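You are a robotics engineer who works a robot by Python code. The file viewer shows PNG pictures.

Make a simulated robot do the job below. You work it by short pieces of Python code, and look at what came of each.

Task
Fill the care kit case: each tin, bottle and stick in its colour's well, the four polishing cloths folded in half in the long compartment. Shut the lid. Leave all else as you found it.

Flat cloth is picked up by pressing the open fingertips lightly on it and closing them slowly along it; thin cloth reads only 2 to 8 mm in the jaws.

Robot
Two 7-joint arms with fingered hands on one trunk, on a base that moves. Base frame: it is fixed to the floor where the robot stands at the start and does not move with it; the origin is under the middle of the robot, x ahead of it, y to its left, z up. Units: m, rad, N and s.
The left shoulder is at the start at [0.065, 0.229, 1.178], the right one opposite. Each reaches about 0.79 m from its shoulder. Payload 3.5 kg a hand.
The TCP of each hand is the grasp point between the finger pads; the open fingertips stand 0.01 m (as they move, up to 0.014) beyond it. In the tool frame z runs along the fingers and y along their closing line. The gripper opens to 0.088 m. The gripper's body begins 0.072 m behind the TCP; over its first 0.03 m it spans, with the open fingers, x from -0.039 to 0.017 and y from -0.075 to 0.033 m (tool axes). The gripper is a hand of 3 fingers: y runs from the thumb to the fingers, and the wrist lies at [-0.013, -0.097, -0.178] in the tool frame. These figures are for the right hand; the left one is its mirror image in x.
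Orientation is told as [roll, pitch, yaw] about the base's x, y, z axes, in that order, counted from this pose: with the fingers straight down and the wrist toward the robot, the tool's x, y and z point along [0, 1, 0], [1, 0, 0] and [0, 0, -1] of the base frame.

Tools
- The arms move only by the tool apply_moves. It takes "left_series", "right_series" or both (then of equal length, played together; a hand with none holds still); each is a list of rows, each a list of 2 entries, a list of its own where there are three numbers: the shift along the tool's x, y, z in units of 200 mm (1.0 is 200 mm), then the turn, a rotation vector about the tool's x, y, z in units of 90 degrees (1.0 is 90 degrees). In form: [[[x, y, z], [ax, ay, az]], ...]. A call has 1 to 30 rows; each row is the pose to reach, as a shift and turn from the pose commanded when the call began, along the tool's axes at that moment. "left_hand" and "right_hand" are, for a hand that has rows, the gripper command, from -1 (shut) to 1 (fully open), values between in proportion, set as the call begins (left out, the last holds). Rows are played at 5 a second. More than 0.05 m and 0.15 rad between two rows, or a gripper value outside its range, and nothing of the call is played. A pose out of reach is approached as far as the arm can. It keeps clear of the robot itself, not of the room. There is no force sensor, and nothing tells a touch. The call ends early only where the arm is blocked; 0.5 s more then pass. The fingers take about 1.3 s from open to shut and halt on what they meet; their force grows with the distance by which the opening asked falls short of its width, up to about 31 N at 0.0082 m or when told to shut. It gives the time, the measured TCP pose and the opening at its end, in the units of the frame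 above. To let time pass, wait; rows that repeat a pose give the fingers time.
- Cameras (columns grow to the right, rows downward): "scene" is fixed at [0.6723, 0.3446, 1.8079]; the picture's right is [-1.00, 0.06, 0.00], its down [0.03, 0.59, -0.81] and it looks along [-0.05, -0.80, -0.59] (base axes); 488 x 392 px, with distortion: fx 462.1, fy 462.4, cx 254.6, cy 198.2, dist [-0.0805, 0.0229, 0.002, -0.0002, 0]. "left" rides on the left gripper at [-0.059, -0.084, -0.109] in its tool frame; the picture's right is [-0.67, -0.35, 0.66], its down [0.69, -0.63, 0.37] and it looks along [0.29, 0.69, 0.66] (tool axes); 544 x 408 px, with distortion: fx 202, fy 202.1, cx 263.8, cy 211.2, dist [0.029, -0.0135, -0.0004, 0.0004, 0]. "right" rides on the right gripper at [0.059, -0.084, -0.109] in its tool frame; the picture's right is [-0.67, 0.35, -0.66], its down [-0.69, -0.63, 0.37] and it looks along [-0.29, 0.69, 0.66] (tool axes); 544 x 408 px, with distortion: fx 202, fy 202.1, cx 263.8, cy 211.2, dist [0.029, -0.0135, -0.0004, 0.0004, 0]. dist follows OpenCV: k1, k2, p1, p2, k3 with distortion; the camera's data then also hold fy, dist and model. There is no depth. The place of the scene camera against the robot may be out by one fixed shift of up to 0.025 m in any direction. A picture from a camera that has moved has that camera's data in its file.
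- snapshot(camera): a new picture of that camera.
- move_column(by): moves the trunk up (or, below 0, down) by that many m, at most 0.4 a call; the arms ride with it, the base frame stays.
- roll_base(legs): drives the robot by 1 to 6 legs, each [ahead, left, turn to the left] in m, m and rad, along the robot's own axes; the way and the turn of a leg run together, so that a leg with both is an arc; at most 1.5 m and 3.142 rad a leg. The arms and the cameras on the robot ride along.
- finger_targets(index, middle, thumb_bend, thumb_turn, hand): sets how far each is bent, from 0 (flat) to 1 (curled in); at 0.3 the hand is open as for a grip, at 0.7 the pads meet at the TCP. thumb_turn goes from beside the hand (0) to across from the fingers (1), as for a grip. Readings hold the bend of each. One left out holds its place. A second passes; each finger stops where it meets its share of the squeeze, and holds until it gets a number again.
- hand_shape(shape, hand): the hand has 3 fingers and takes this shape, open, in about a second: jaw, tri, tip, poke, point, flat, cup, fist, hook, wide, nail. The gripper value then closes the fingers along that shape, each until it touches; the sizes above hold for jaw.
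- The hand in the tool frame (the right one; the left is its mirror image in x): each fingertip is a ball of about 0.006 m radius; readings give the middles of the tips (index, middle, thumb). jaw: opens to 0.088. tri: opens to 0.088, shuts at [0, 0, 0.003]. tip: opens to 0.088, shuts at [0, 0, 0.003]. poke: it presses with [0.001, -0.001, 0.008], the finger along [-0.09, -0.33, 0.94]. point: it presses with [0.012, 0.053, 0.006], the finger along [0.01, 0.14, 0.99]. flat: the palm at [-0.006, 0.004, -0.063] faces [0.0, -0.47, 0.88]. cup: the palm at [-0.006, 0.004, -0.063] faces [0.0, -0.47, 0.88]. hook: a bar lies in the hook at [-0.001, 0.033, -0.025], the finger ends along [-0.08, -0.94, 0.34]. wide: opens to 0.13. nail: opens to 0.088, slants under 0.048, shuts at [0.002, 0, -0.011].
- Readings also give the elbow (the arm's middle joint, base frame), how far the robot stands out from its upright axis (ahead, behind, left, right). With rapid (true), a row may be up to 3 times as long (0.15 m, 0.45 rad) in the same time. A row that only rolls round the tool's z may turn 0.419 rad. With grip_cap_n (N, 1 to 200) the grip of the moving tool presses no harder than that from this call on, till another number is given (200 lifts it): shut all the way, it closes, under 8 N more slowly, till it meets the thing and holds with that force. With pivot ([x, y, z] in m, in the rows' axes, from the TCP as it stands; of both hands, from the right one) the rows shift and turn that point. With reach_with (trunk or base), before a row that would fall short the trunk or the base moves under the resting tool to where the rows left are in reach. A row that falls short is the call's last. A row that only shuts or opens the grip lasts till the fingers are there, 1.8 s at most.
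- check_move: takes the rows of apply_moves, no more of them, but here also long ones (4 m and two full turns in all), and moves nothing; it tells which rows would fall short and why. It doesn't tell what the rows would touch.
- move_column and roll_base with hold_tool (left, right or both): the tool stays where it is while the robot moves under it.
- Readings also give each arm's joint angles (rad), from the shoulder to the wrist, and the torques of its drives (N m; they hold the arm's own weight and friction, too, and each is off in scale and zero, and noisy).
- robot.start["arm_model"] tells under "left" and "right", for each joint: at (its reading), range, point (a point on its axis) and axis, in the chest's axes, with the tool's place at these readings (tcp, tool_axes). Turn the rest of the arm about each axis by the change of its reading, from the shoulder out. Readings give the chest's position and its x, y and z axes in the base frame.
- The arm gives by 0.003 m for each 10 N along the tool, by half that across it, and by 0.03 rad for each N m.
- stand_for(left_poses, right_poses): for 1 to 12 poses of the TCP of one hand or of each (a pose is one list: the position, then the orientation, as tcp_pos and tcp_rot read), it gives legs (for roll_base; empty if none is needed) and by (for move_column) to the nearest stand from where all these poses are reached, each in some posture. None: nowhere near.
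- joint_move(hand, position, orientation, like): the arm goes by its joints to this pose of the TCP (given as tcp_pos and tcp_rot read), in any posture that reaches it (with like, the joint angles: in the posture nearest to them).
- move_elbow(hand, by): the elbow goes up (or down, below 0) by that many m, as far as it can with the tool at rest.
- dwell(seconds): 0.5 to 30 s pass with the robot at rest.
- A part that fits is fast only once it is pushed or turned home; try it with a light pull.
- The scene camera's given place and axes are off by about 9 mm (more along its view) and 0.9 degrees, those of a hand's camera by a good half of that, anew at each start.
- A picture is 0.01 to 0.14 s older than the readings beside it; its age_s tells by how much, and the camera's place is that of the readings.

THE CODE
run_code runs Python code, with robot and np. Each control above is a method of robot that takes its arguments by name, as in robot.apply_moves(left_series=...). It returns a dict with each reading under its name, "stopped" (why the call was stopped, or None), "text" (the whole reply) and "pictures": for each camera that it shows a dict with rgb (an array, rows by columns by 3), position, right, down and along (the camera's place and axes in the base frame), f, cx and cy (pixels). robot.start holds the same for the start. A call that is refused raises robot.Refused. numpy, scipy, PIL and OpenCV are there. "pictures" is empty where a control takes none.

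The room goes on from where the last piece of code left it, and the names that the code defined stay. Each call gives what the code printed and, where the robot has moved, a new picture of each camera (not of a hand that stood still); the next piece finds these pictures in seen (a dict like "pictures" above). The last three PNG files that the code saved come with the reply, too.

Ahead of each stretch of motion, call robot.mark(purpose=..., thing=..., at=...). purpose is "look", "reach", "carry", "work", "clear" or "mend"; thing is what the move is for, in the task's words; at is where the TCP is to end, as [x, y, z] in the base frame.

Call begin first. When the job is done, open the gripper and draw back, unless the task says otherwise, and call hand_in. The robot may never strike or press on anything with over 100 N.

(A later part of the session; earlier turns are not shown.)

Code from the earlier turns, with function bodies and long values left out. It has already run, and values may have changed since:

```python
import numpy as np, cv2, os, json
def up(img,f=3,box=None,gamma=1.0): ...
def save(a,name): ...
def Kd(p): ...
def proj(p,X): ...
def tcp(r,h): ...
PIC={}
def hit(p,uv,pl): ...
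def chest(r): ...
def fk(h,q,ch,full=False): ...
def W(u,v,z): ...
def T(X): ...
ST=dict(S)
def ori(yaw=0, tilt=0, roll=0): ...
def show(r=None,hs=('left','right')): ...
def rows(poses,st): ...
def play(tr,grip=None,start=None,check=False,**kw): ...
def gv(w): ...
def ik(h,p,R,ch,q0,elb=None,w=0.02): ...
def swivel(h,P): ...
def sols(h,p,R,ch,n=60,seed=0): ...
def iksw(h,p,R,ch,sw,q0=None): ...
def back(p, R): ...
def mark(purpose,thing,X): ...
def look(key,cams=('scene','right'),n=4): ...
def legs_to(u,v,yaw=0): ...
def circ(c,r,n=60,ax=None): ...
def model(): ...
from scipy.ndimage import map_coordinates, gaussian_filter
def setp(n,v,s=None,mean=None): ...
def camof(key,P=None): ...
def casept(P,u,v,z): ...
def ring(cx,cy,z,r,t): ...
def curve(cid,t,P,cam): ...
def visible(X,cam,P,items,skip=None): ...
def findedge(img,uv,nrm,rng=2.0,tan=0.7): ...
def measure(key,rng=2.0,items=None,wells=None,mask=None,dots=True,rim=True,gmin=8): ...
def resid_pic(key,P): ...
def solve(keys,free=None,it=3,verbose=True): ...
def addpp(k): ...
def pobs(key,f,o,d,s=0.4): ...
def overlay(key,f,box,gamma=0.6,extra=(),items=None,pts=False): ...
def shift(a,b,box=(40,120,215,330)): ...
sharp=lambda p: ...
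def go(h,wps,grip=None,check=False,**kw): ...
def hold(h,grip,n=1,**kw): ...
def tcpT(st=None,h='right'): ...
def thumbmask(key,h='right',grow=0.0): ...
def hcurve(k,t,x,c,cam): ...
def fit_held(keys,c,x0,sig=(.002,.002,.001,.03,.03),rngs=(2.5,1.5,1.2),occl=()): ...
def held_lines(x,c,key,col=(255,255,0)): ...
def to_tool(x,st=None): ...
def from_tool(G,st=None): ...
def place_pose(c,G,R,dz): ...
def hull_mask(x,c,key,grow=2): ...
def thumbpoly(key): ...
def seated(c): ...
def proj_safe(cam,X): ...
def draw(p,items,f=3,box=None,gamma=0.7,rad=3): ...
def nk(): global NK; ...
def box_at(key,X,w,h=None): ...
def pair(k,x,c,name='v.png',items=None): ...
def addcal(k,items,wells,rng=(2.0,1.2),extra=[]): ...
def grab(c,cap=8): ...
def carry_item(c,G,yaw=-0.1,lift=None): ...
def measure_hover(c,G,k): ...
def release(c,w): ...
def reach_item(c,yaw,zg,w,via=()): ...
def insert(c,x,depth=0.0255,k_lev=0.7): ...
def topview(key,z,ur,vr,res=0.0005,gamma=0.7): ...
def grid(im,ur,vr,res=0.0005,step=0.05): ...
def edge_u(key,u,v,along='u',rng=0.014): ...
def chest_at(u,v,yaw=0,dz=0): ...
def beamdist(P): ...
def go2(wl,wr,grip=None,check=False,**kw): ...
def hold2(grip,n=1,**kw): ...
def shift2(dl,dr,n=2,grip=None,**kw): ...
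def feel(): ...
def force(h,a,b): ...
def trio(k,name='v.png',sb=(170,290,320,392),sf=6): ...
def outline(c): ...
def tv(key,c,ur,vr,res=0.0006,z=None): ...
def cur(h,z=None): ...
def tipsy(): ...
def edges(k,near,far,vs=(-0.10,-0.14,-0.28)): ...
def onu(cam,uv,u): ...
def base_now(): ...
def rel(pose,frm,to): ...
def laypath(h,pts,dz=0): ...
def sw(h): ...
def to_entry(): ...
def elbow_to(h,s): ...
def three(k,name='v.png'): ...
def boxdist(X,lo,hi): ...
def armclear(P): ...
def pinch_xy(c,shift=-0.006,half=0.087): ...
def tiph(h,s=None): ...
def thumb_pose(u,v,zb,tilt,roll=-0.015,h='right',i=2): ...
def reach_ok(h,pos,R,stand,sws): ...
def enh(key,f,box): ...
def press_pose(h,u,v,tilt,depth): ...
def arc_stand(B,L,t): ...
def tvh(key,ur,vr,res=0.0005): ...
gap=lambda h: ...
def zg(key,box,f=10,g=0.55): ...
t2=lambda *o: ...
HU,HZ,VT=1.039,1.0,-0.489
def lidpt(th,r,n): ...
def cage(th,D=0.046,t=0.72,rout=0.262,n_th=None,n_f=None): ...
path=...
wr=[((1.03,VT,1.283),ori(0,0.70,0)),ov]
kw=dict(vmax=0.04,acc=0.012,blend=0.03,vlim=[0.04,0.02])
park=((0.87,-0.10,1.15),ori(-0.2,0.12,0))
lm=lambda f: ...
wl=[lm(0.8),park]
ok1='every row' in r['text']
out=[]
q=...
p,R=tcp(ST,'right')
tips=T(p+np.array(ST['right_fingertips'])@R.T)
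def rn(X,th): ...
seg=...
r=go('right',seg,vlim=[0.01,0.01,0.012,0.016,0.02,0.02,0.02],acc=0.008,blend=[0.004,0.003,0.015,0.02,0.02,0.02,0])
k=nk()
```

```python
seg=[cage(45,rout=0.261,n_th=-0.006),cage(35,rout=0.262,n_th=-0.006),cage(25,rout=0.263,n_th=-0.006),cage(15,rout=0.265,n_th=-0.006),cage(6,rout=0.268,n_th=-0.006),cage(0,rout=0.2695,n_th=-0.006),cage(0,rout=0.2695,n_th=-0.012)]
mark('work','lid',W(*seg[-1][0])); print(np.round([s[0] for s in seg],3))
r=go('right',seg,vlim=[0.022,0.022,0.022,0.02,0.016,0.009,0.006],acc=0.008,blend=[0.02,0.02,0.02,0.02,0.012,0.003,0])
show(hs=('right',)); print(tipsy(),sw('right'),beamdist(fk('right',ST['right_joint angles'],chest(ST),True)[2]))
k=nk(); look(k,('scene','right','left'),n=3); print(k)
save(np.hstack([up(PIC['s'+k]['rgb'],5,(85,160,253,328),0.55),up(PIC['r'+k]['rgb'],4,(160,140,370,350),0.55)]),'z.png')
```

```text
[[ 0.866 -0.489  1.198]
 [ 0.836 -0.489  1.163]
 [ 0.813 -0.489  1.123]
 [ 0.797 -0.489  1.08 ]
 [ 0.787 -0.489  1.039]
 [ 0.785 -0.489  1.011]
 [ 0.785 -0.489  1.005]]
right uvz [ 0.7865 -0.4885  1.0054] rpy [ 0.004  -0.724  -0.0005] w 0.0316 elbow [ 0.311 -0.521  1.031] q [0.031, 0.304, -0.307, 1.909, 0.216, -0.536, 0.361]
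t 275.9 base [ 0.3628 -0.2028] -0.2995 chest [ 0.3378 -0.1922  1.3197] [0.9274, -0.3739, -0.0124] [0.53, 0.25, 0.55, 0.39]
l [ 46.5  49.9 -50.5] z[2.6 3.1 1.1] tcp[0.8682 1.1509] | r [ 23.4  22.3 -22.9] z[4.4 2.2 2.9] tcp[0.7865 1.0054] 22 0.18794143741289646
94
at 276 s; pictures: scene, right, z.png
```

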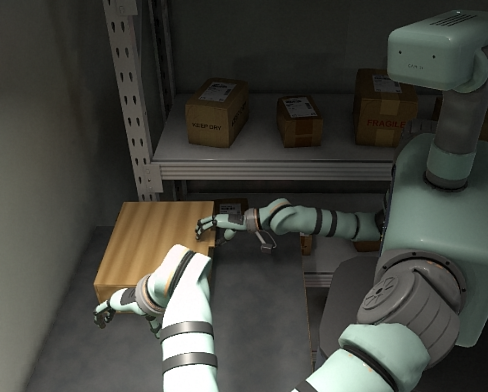

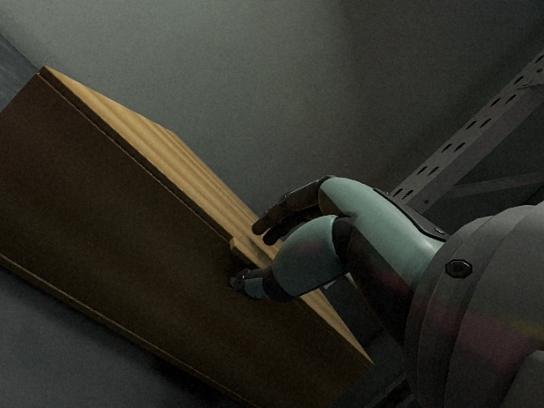

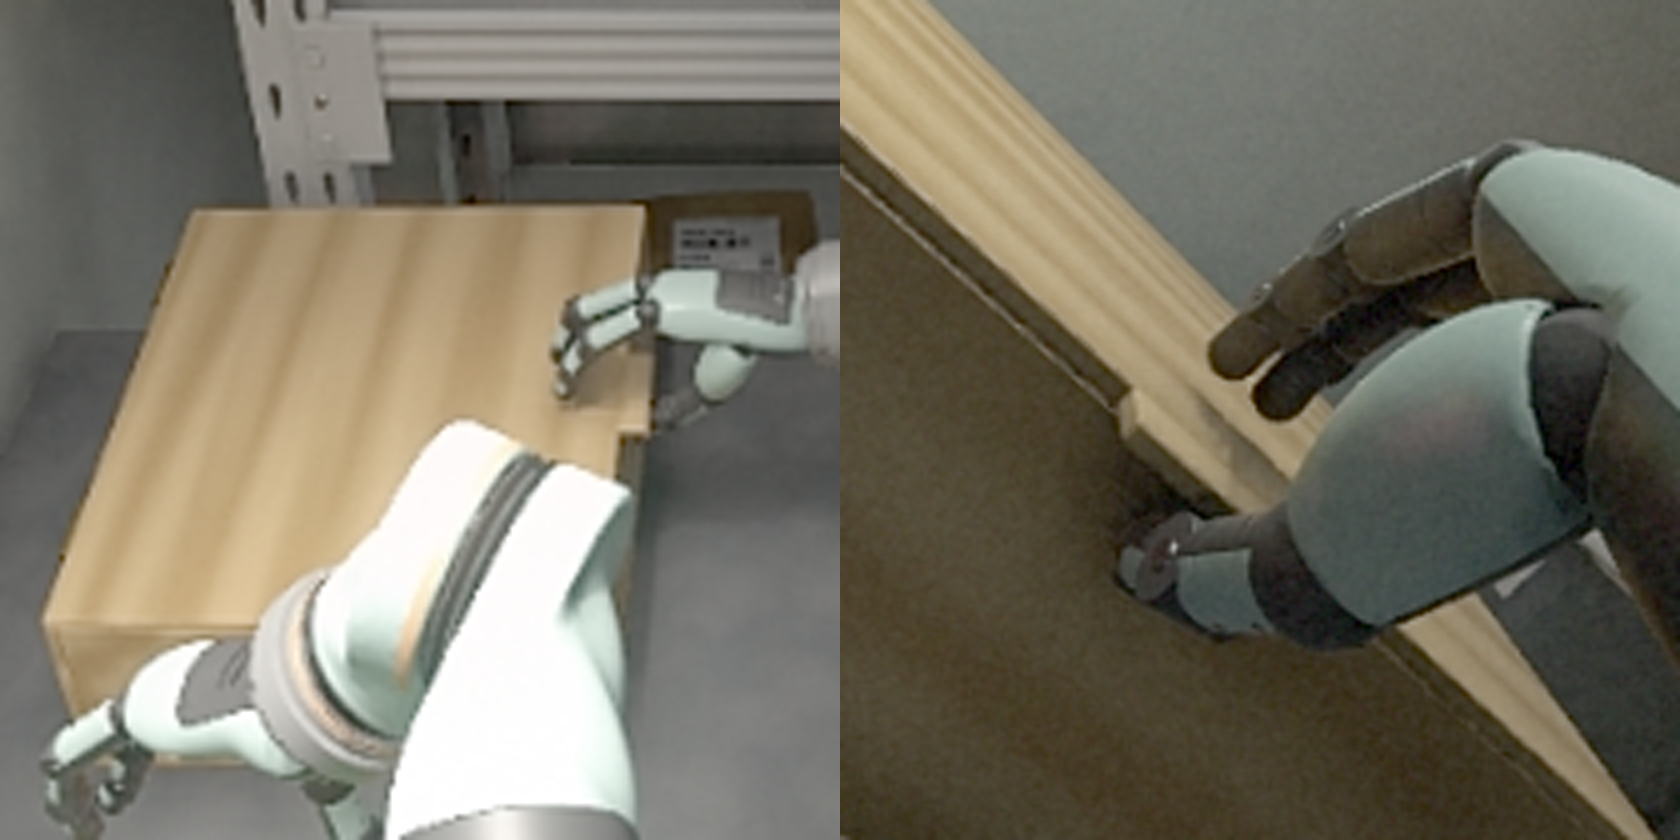

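```python
a=up(PIC['r'+k]['rgb'],6,(20,50,170,200),0.45); b=up(PIC['l'+k]['rgb'],3.6,(294,0,544,250),0.6)
save(np.hstack([a,b]),'z.png')
cam=camof('r'+k)
for px in((45,66),(39,72.5),(231,238),(230,249)): print(px,np.round(hit(cam,np.array(px,float),(np.array([1.,0,0]),0.778 if px[0]<100 else 0.766)),4))
```

```text
(45, 66) [ 0.778  -0.3372  1.0047]
(39, 72.5) [ 0.778  -0.3372  1.0003]
(231, 238) [ 0.766  -0.4618  1.0065]
(230, 249) [ 0.766  -0.4665  1.001 ]
at 276 s; pictures: z.png
```

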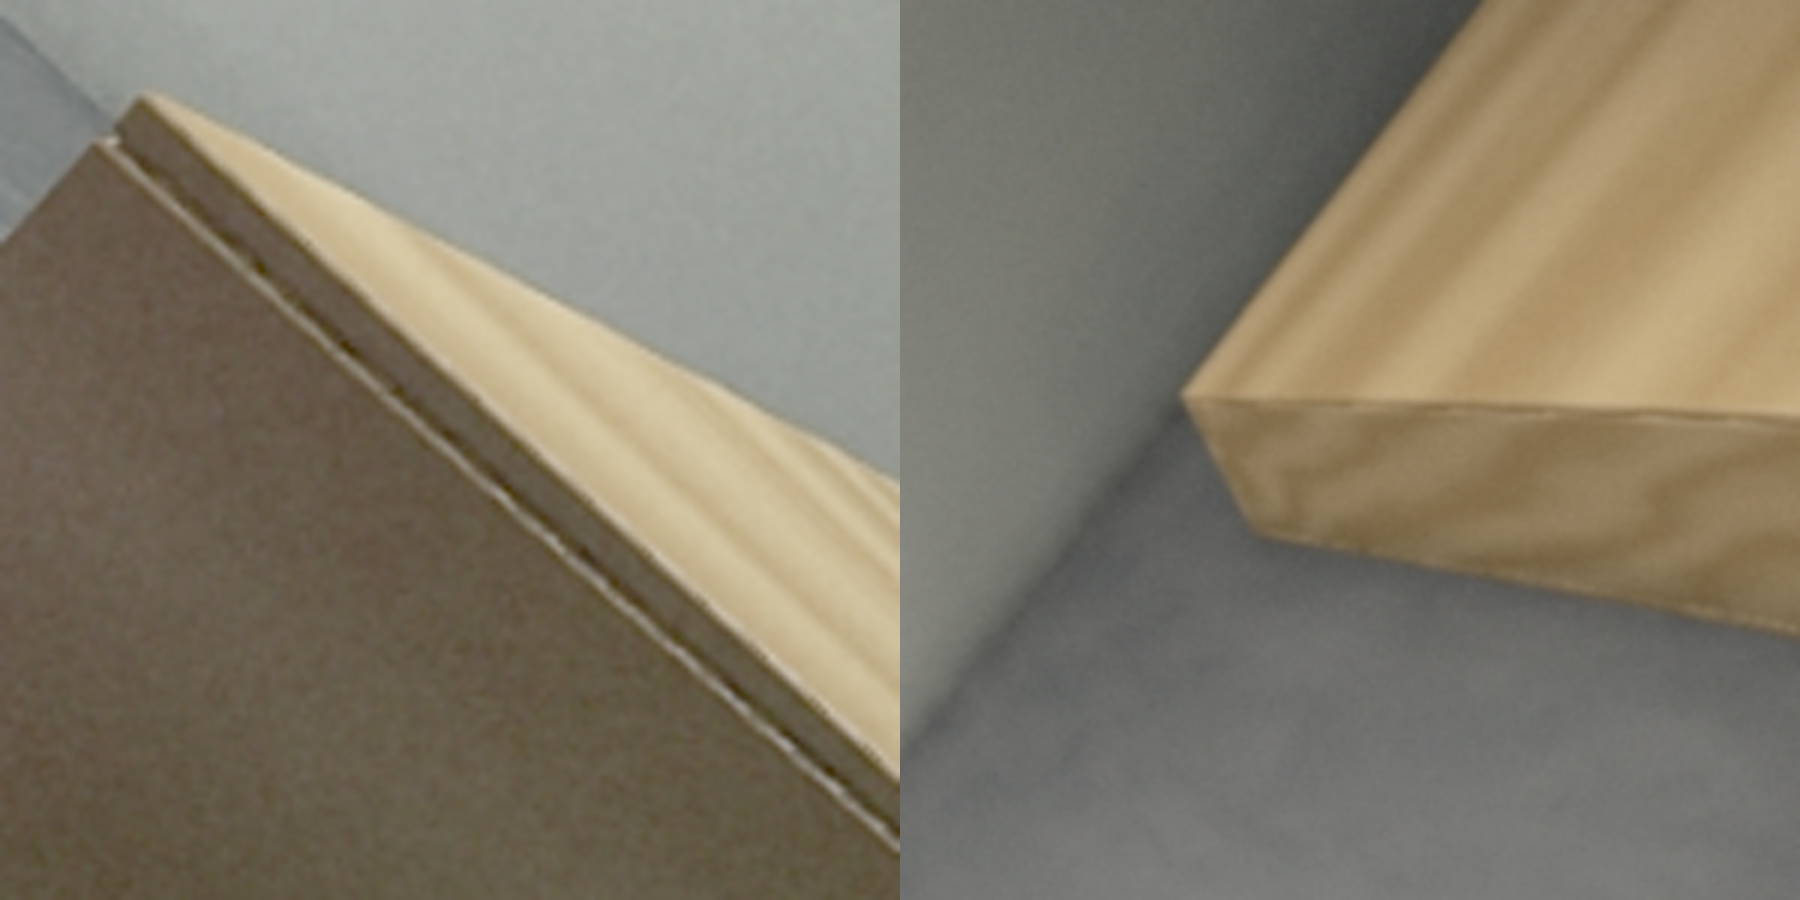

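```python
end=((0.695,-0.43,1.07),ori(-0.1,0.6,0))
mark('clear','lid',W(*end[0]))
seg=[((0.735,-0.485,1.006),ori(0,0.72,0)),end]
kw=dict(vlim=[0.016,0.03],acc=0.01,blend=0.015)
q=np.array(ST['right_joint angles'])
for p,R in seg:
    q,e1,e2,P=iksw('right',W(*p),R,chest(ST),25,q); print(round(e1,4),np.round(q,2),round(beamdist(P),3),armclear(P))
r=go('right',seg,check=True,**kw); assert 'every row' in r['text']
r=go('right',seg,grip=1,**kw); show(); print(tipsy())
k=nk(); look(k,('scene','right','left'),n=4)
k0=sorted([x for x in PIC if PIC[x]['cam']=='scene'],key=lambda x:PIC[x].get('st',{}).get('clock',0))[0]; print(k0)
save(np.hstack([up(robot.start['pictures']['scene']['rgb'],1.8,None,0.7),up(PIC['s'+k]['rgb'],1.8,None,0.7)]),'z.png')
```

```text
0.0 [-0.11  0.37 -0.32  2.06  0.18 -0.53  0.41] 0.184 [0.243 0.167]
0.0 [-0.02  0.43 -0.56  2.41  0.05 -1.23  0.95] 0.165 [0.308 0.226]
9 rows; every row is in reach
left uvz [ 0.8686 -0.0998  1.151 ] rpy [-0.003  -0.117  -0.1975] w 0.0824 elbow [0.682 0.2   1.233] q [0.693, 1.08, -0.529, 2.234, 1.311, -1.901, 1.705]
right uvz [ 0.6956 -0.4291  1.0694] rpy [-0.005  -0.604  -0.1015] w 0.08 elbow [ 0.268 -0.477  1.023] q [-0.134, 0.213, -0.456, 2.405, 0.082, -1.152, 0.646]
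t 278.1 base [ 0.3628 -0.2028] -0.2995 chest [ 0.3374 -0.192   1.3195] [0.9274, -0.3739, -0.0122] [0.52, 0.25, 0.55, 0.36]
l [ 46.5  49.9 -50.5] z[2.6 3.1 1.1] tcp[0.8686 1.151 ] | r [ 48.7  50.2 -50.7] z[1.3 3.4 0.9] tcp[0.6956 1.0694]
s0
at 287 s; pictures: scene, right, z.png
```

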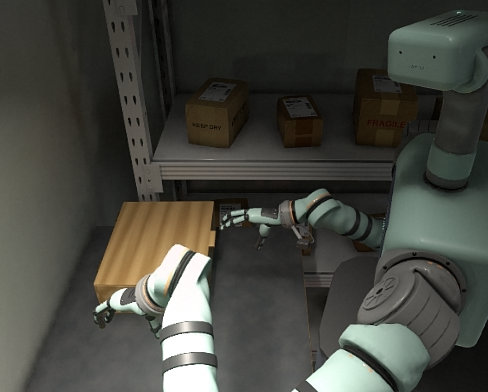

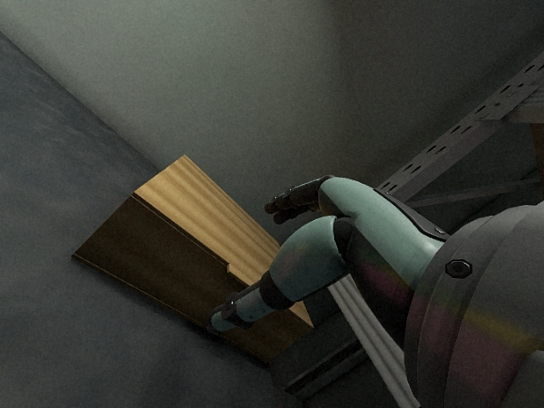

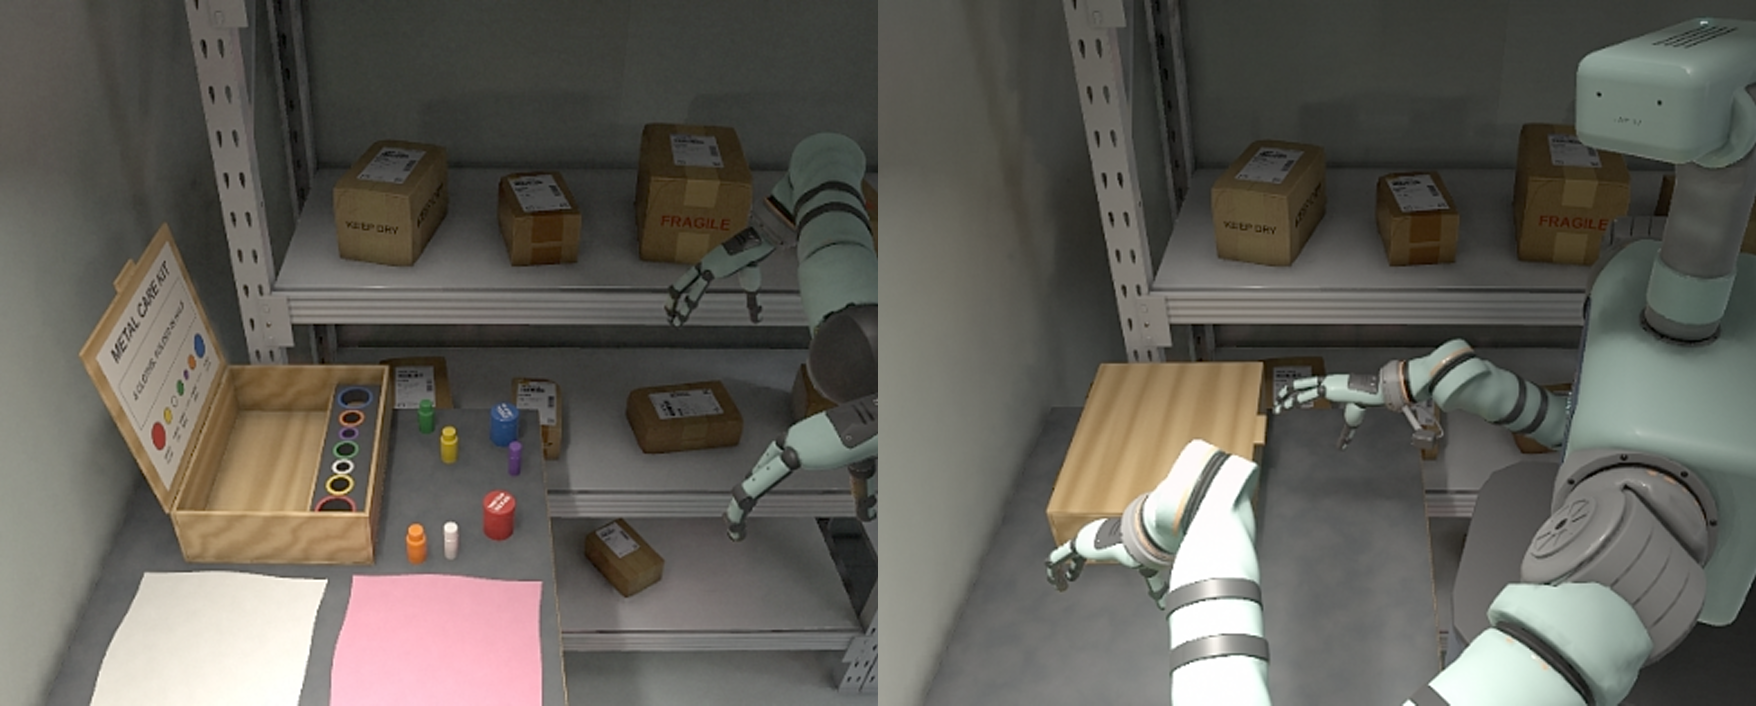

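```python
k0=k; k=nk(); look(k,('scene','right','left'),n=2)
for c in 'srl':
    d=np.abs(gaussian_filter(PIC[c+k]['rgb'].astype(float).mean(2),1.2)-gaussian_filter(PIC[c+k0]['rgb'].astype(float).mean(2),1.2)); print(c,round(d.max(),1),np.unravel_index(d.argmax(),d.shape))
s=robot.snapshot(camera='scene'); print({x:s[x] for x in s if x in('clock','stopped')}, s['text'][:200])
save(np.hstack([up(PIC['r'+k]['rgb'],1.6,None,0.55),up(PIC['l'+k]['rgb'],1.6,None,0.7)]),'z.png')
```

```text
s 6.7 (np.int64(219), np.int64(384))
r 6.7 (np.int64(246), np.int64(234))
l 4.4 (np.int64(221), np.int64(69))
{'stopped': None} taken
at 293 s; pictures: z.png
```

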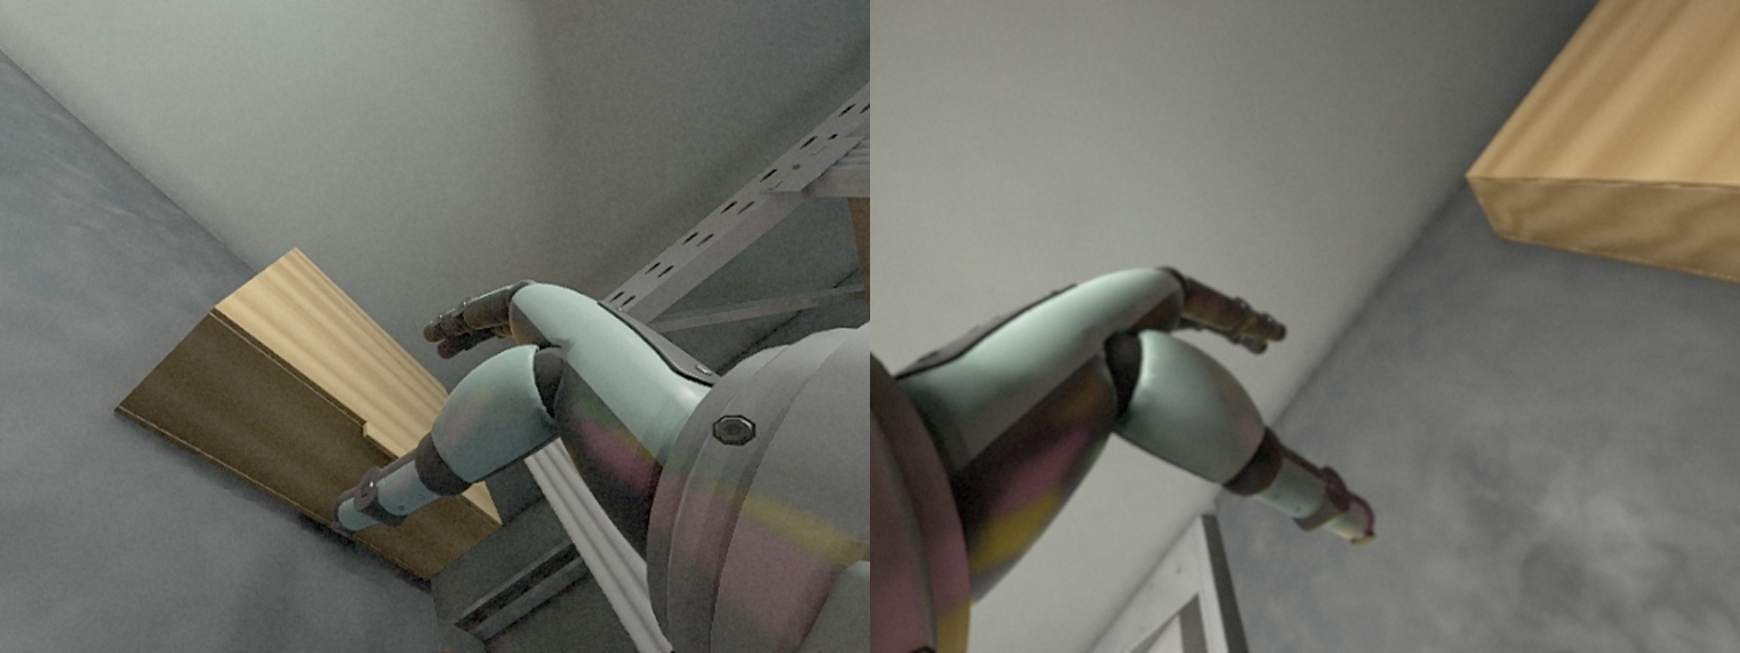

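Request:
hand_in()

```text
Handed in.
```

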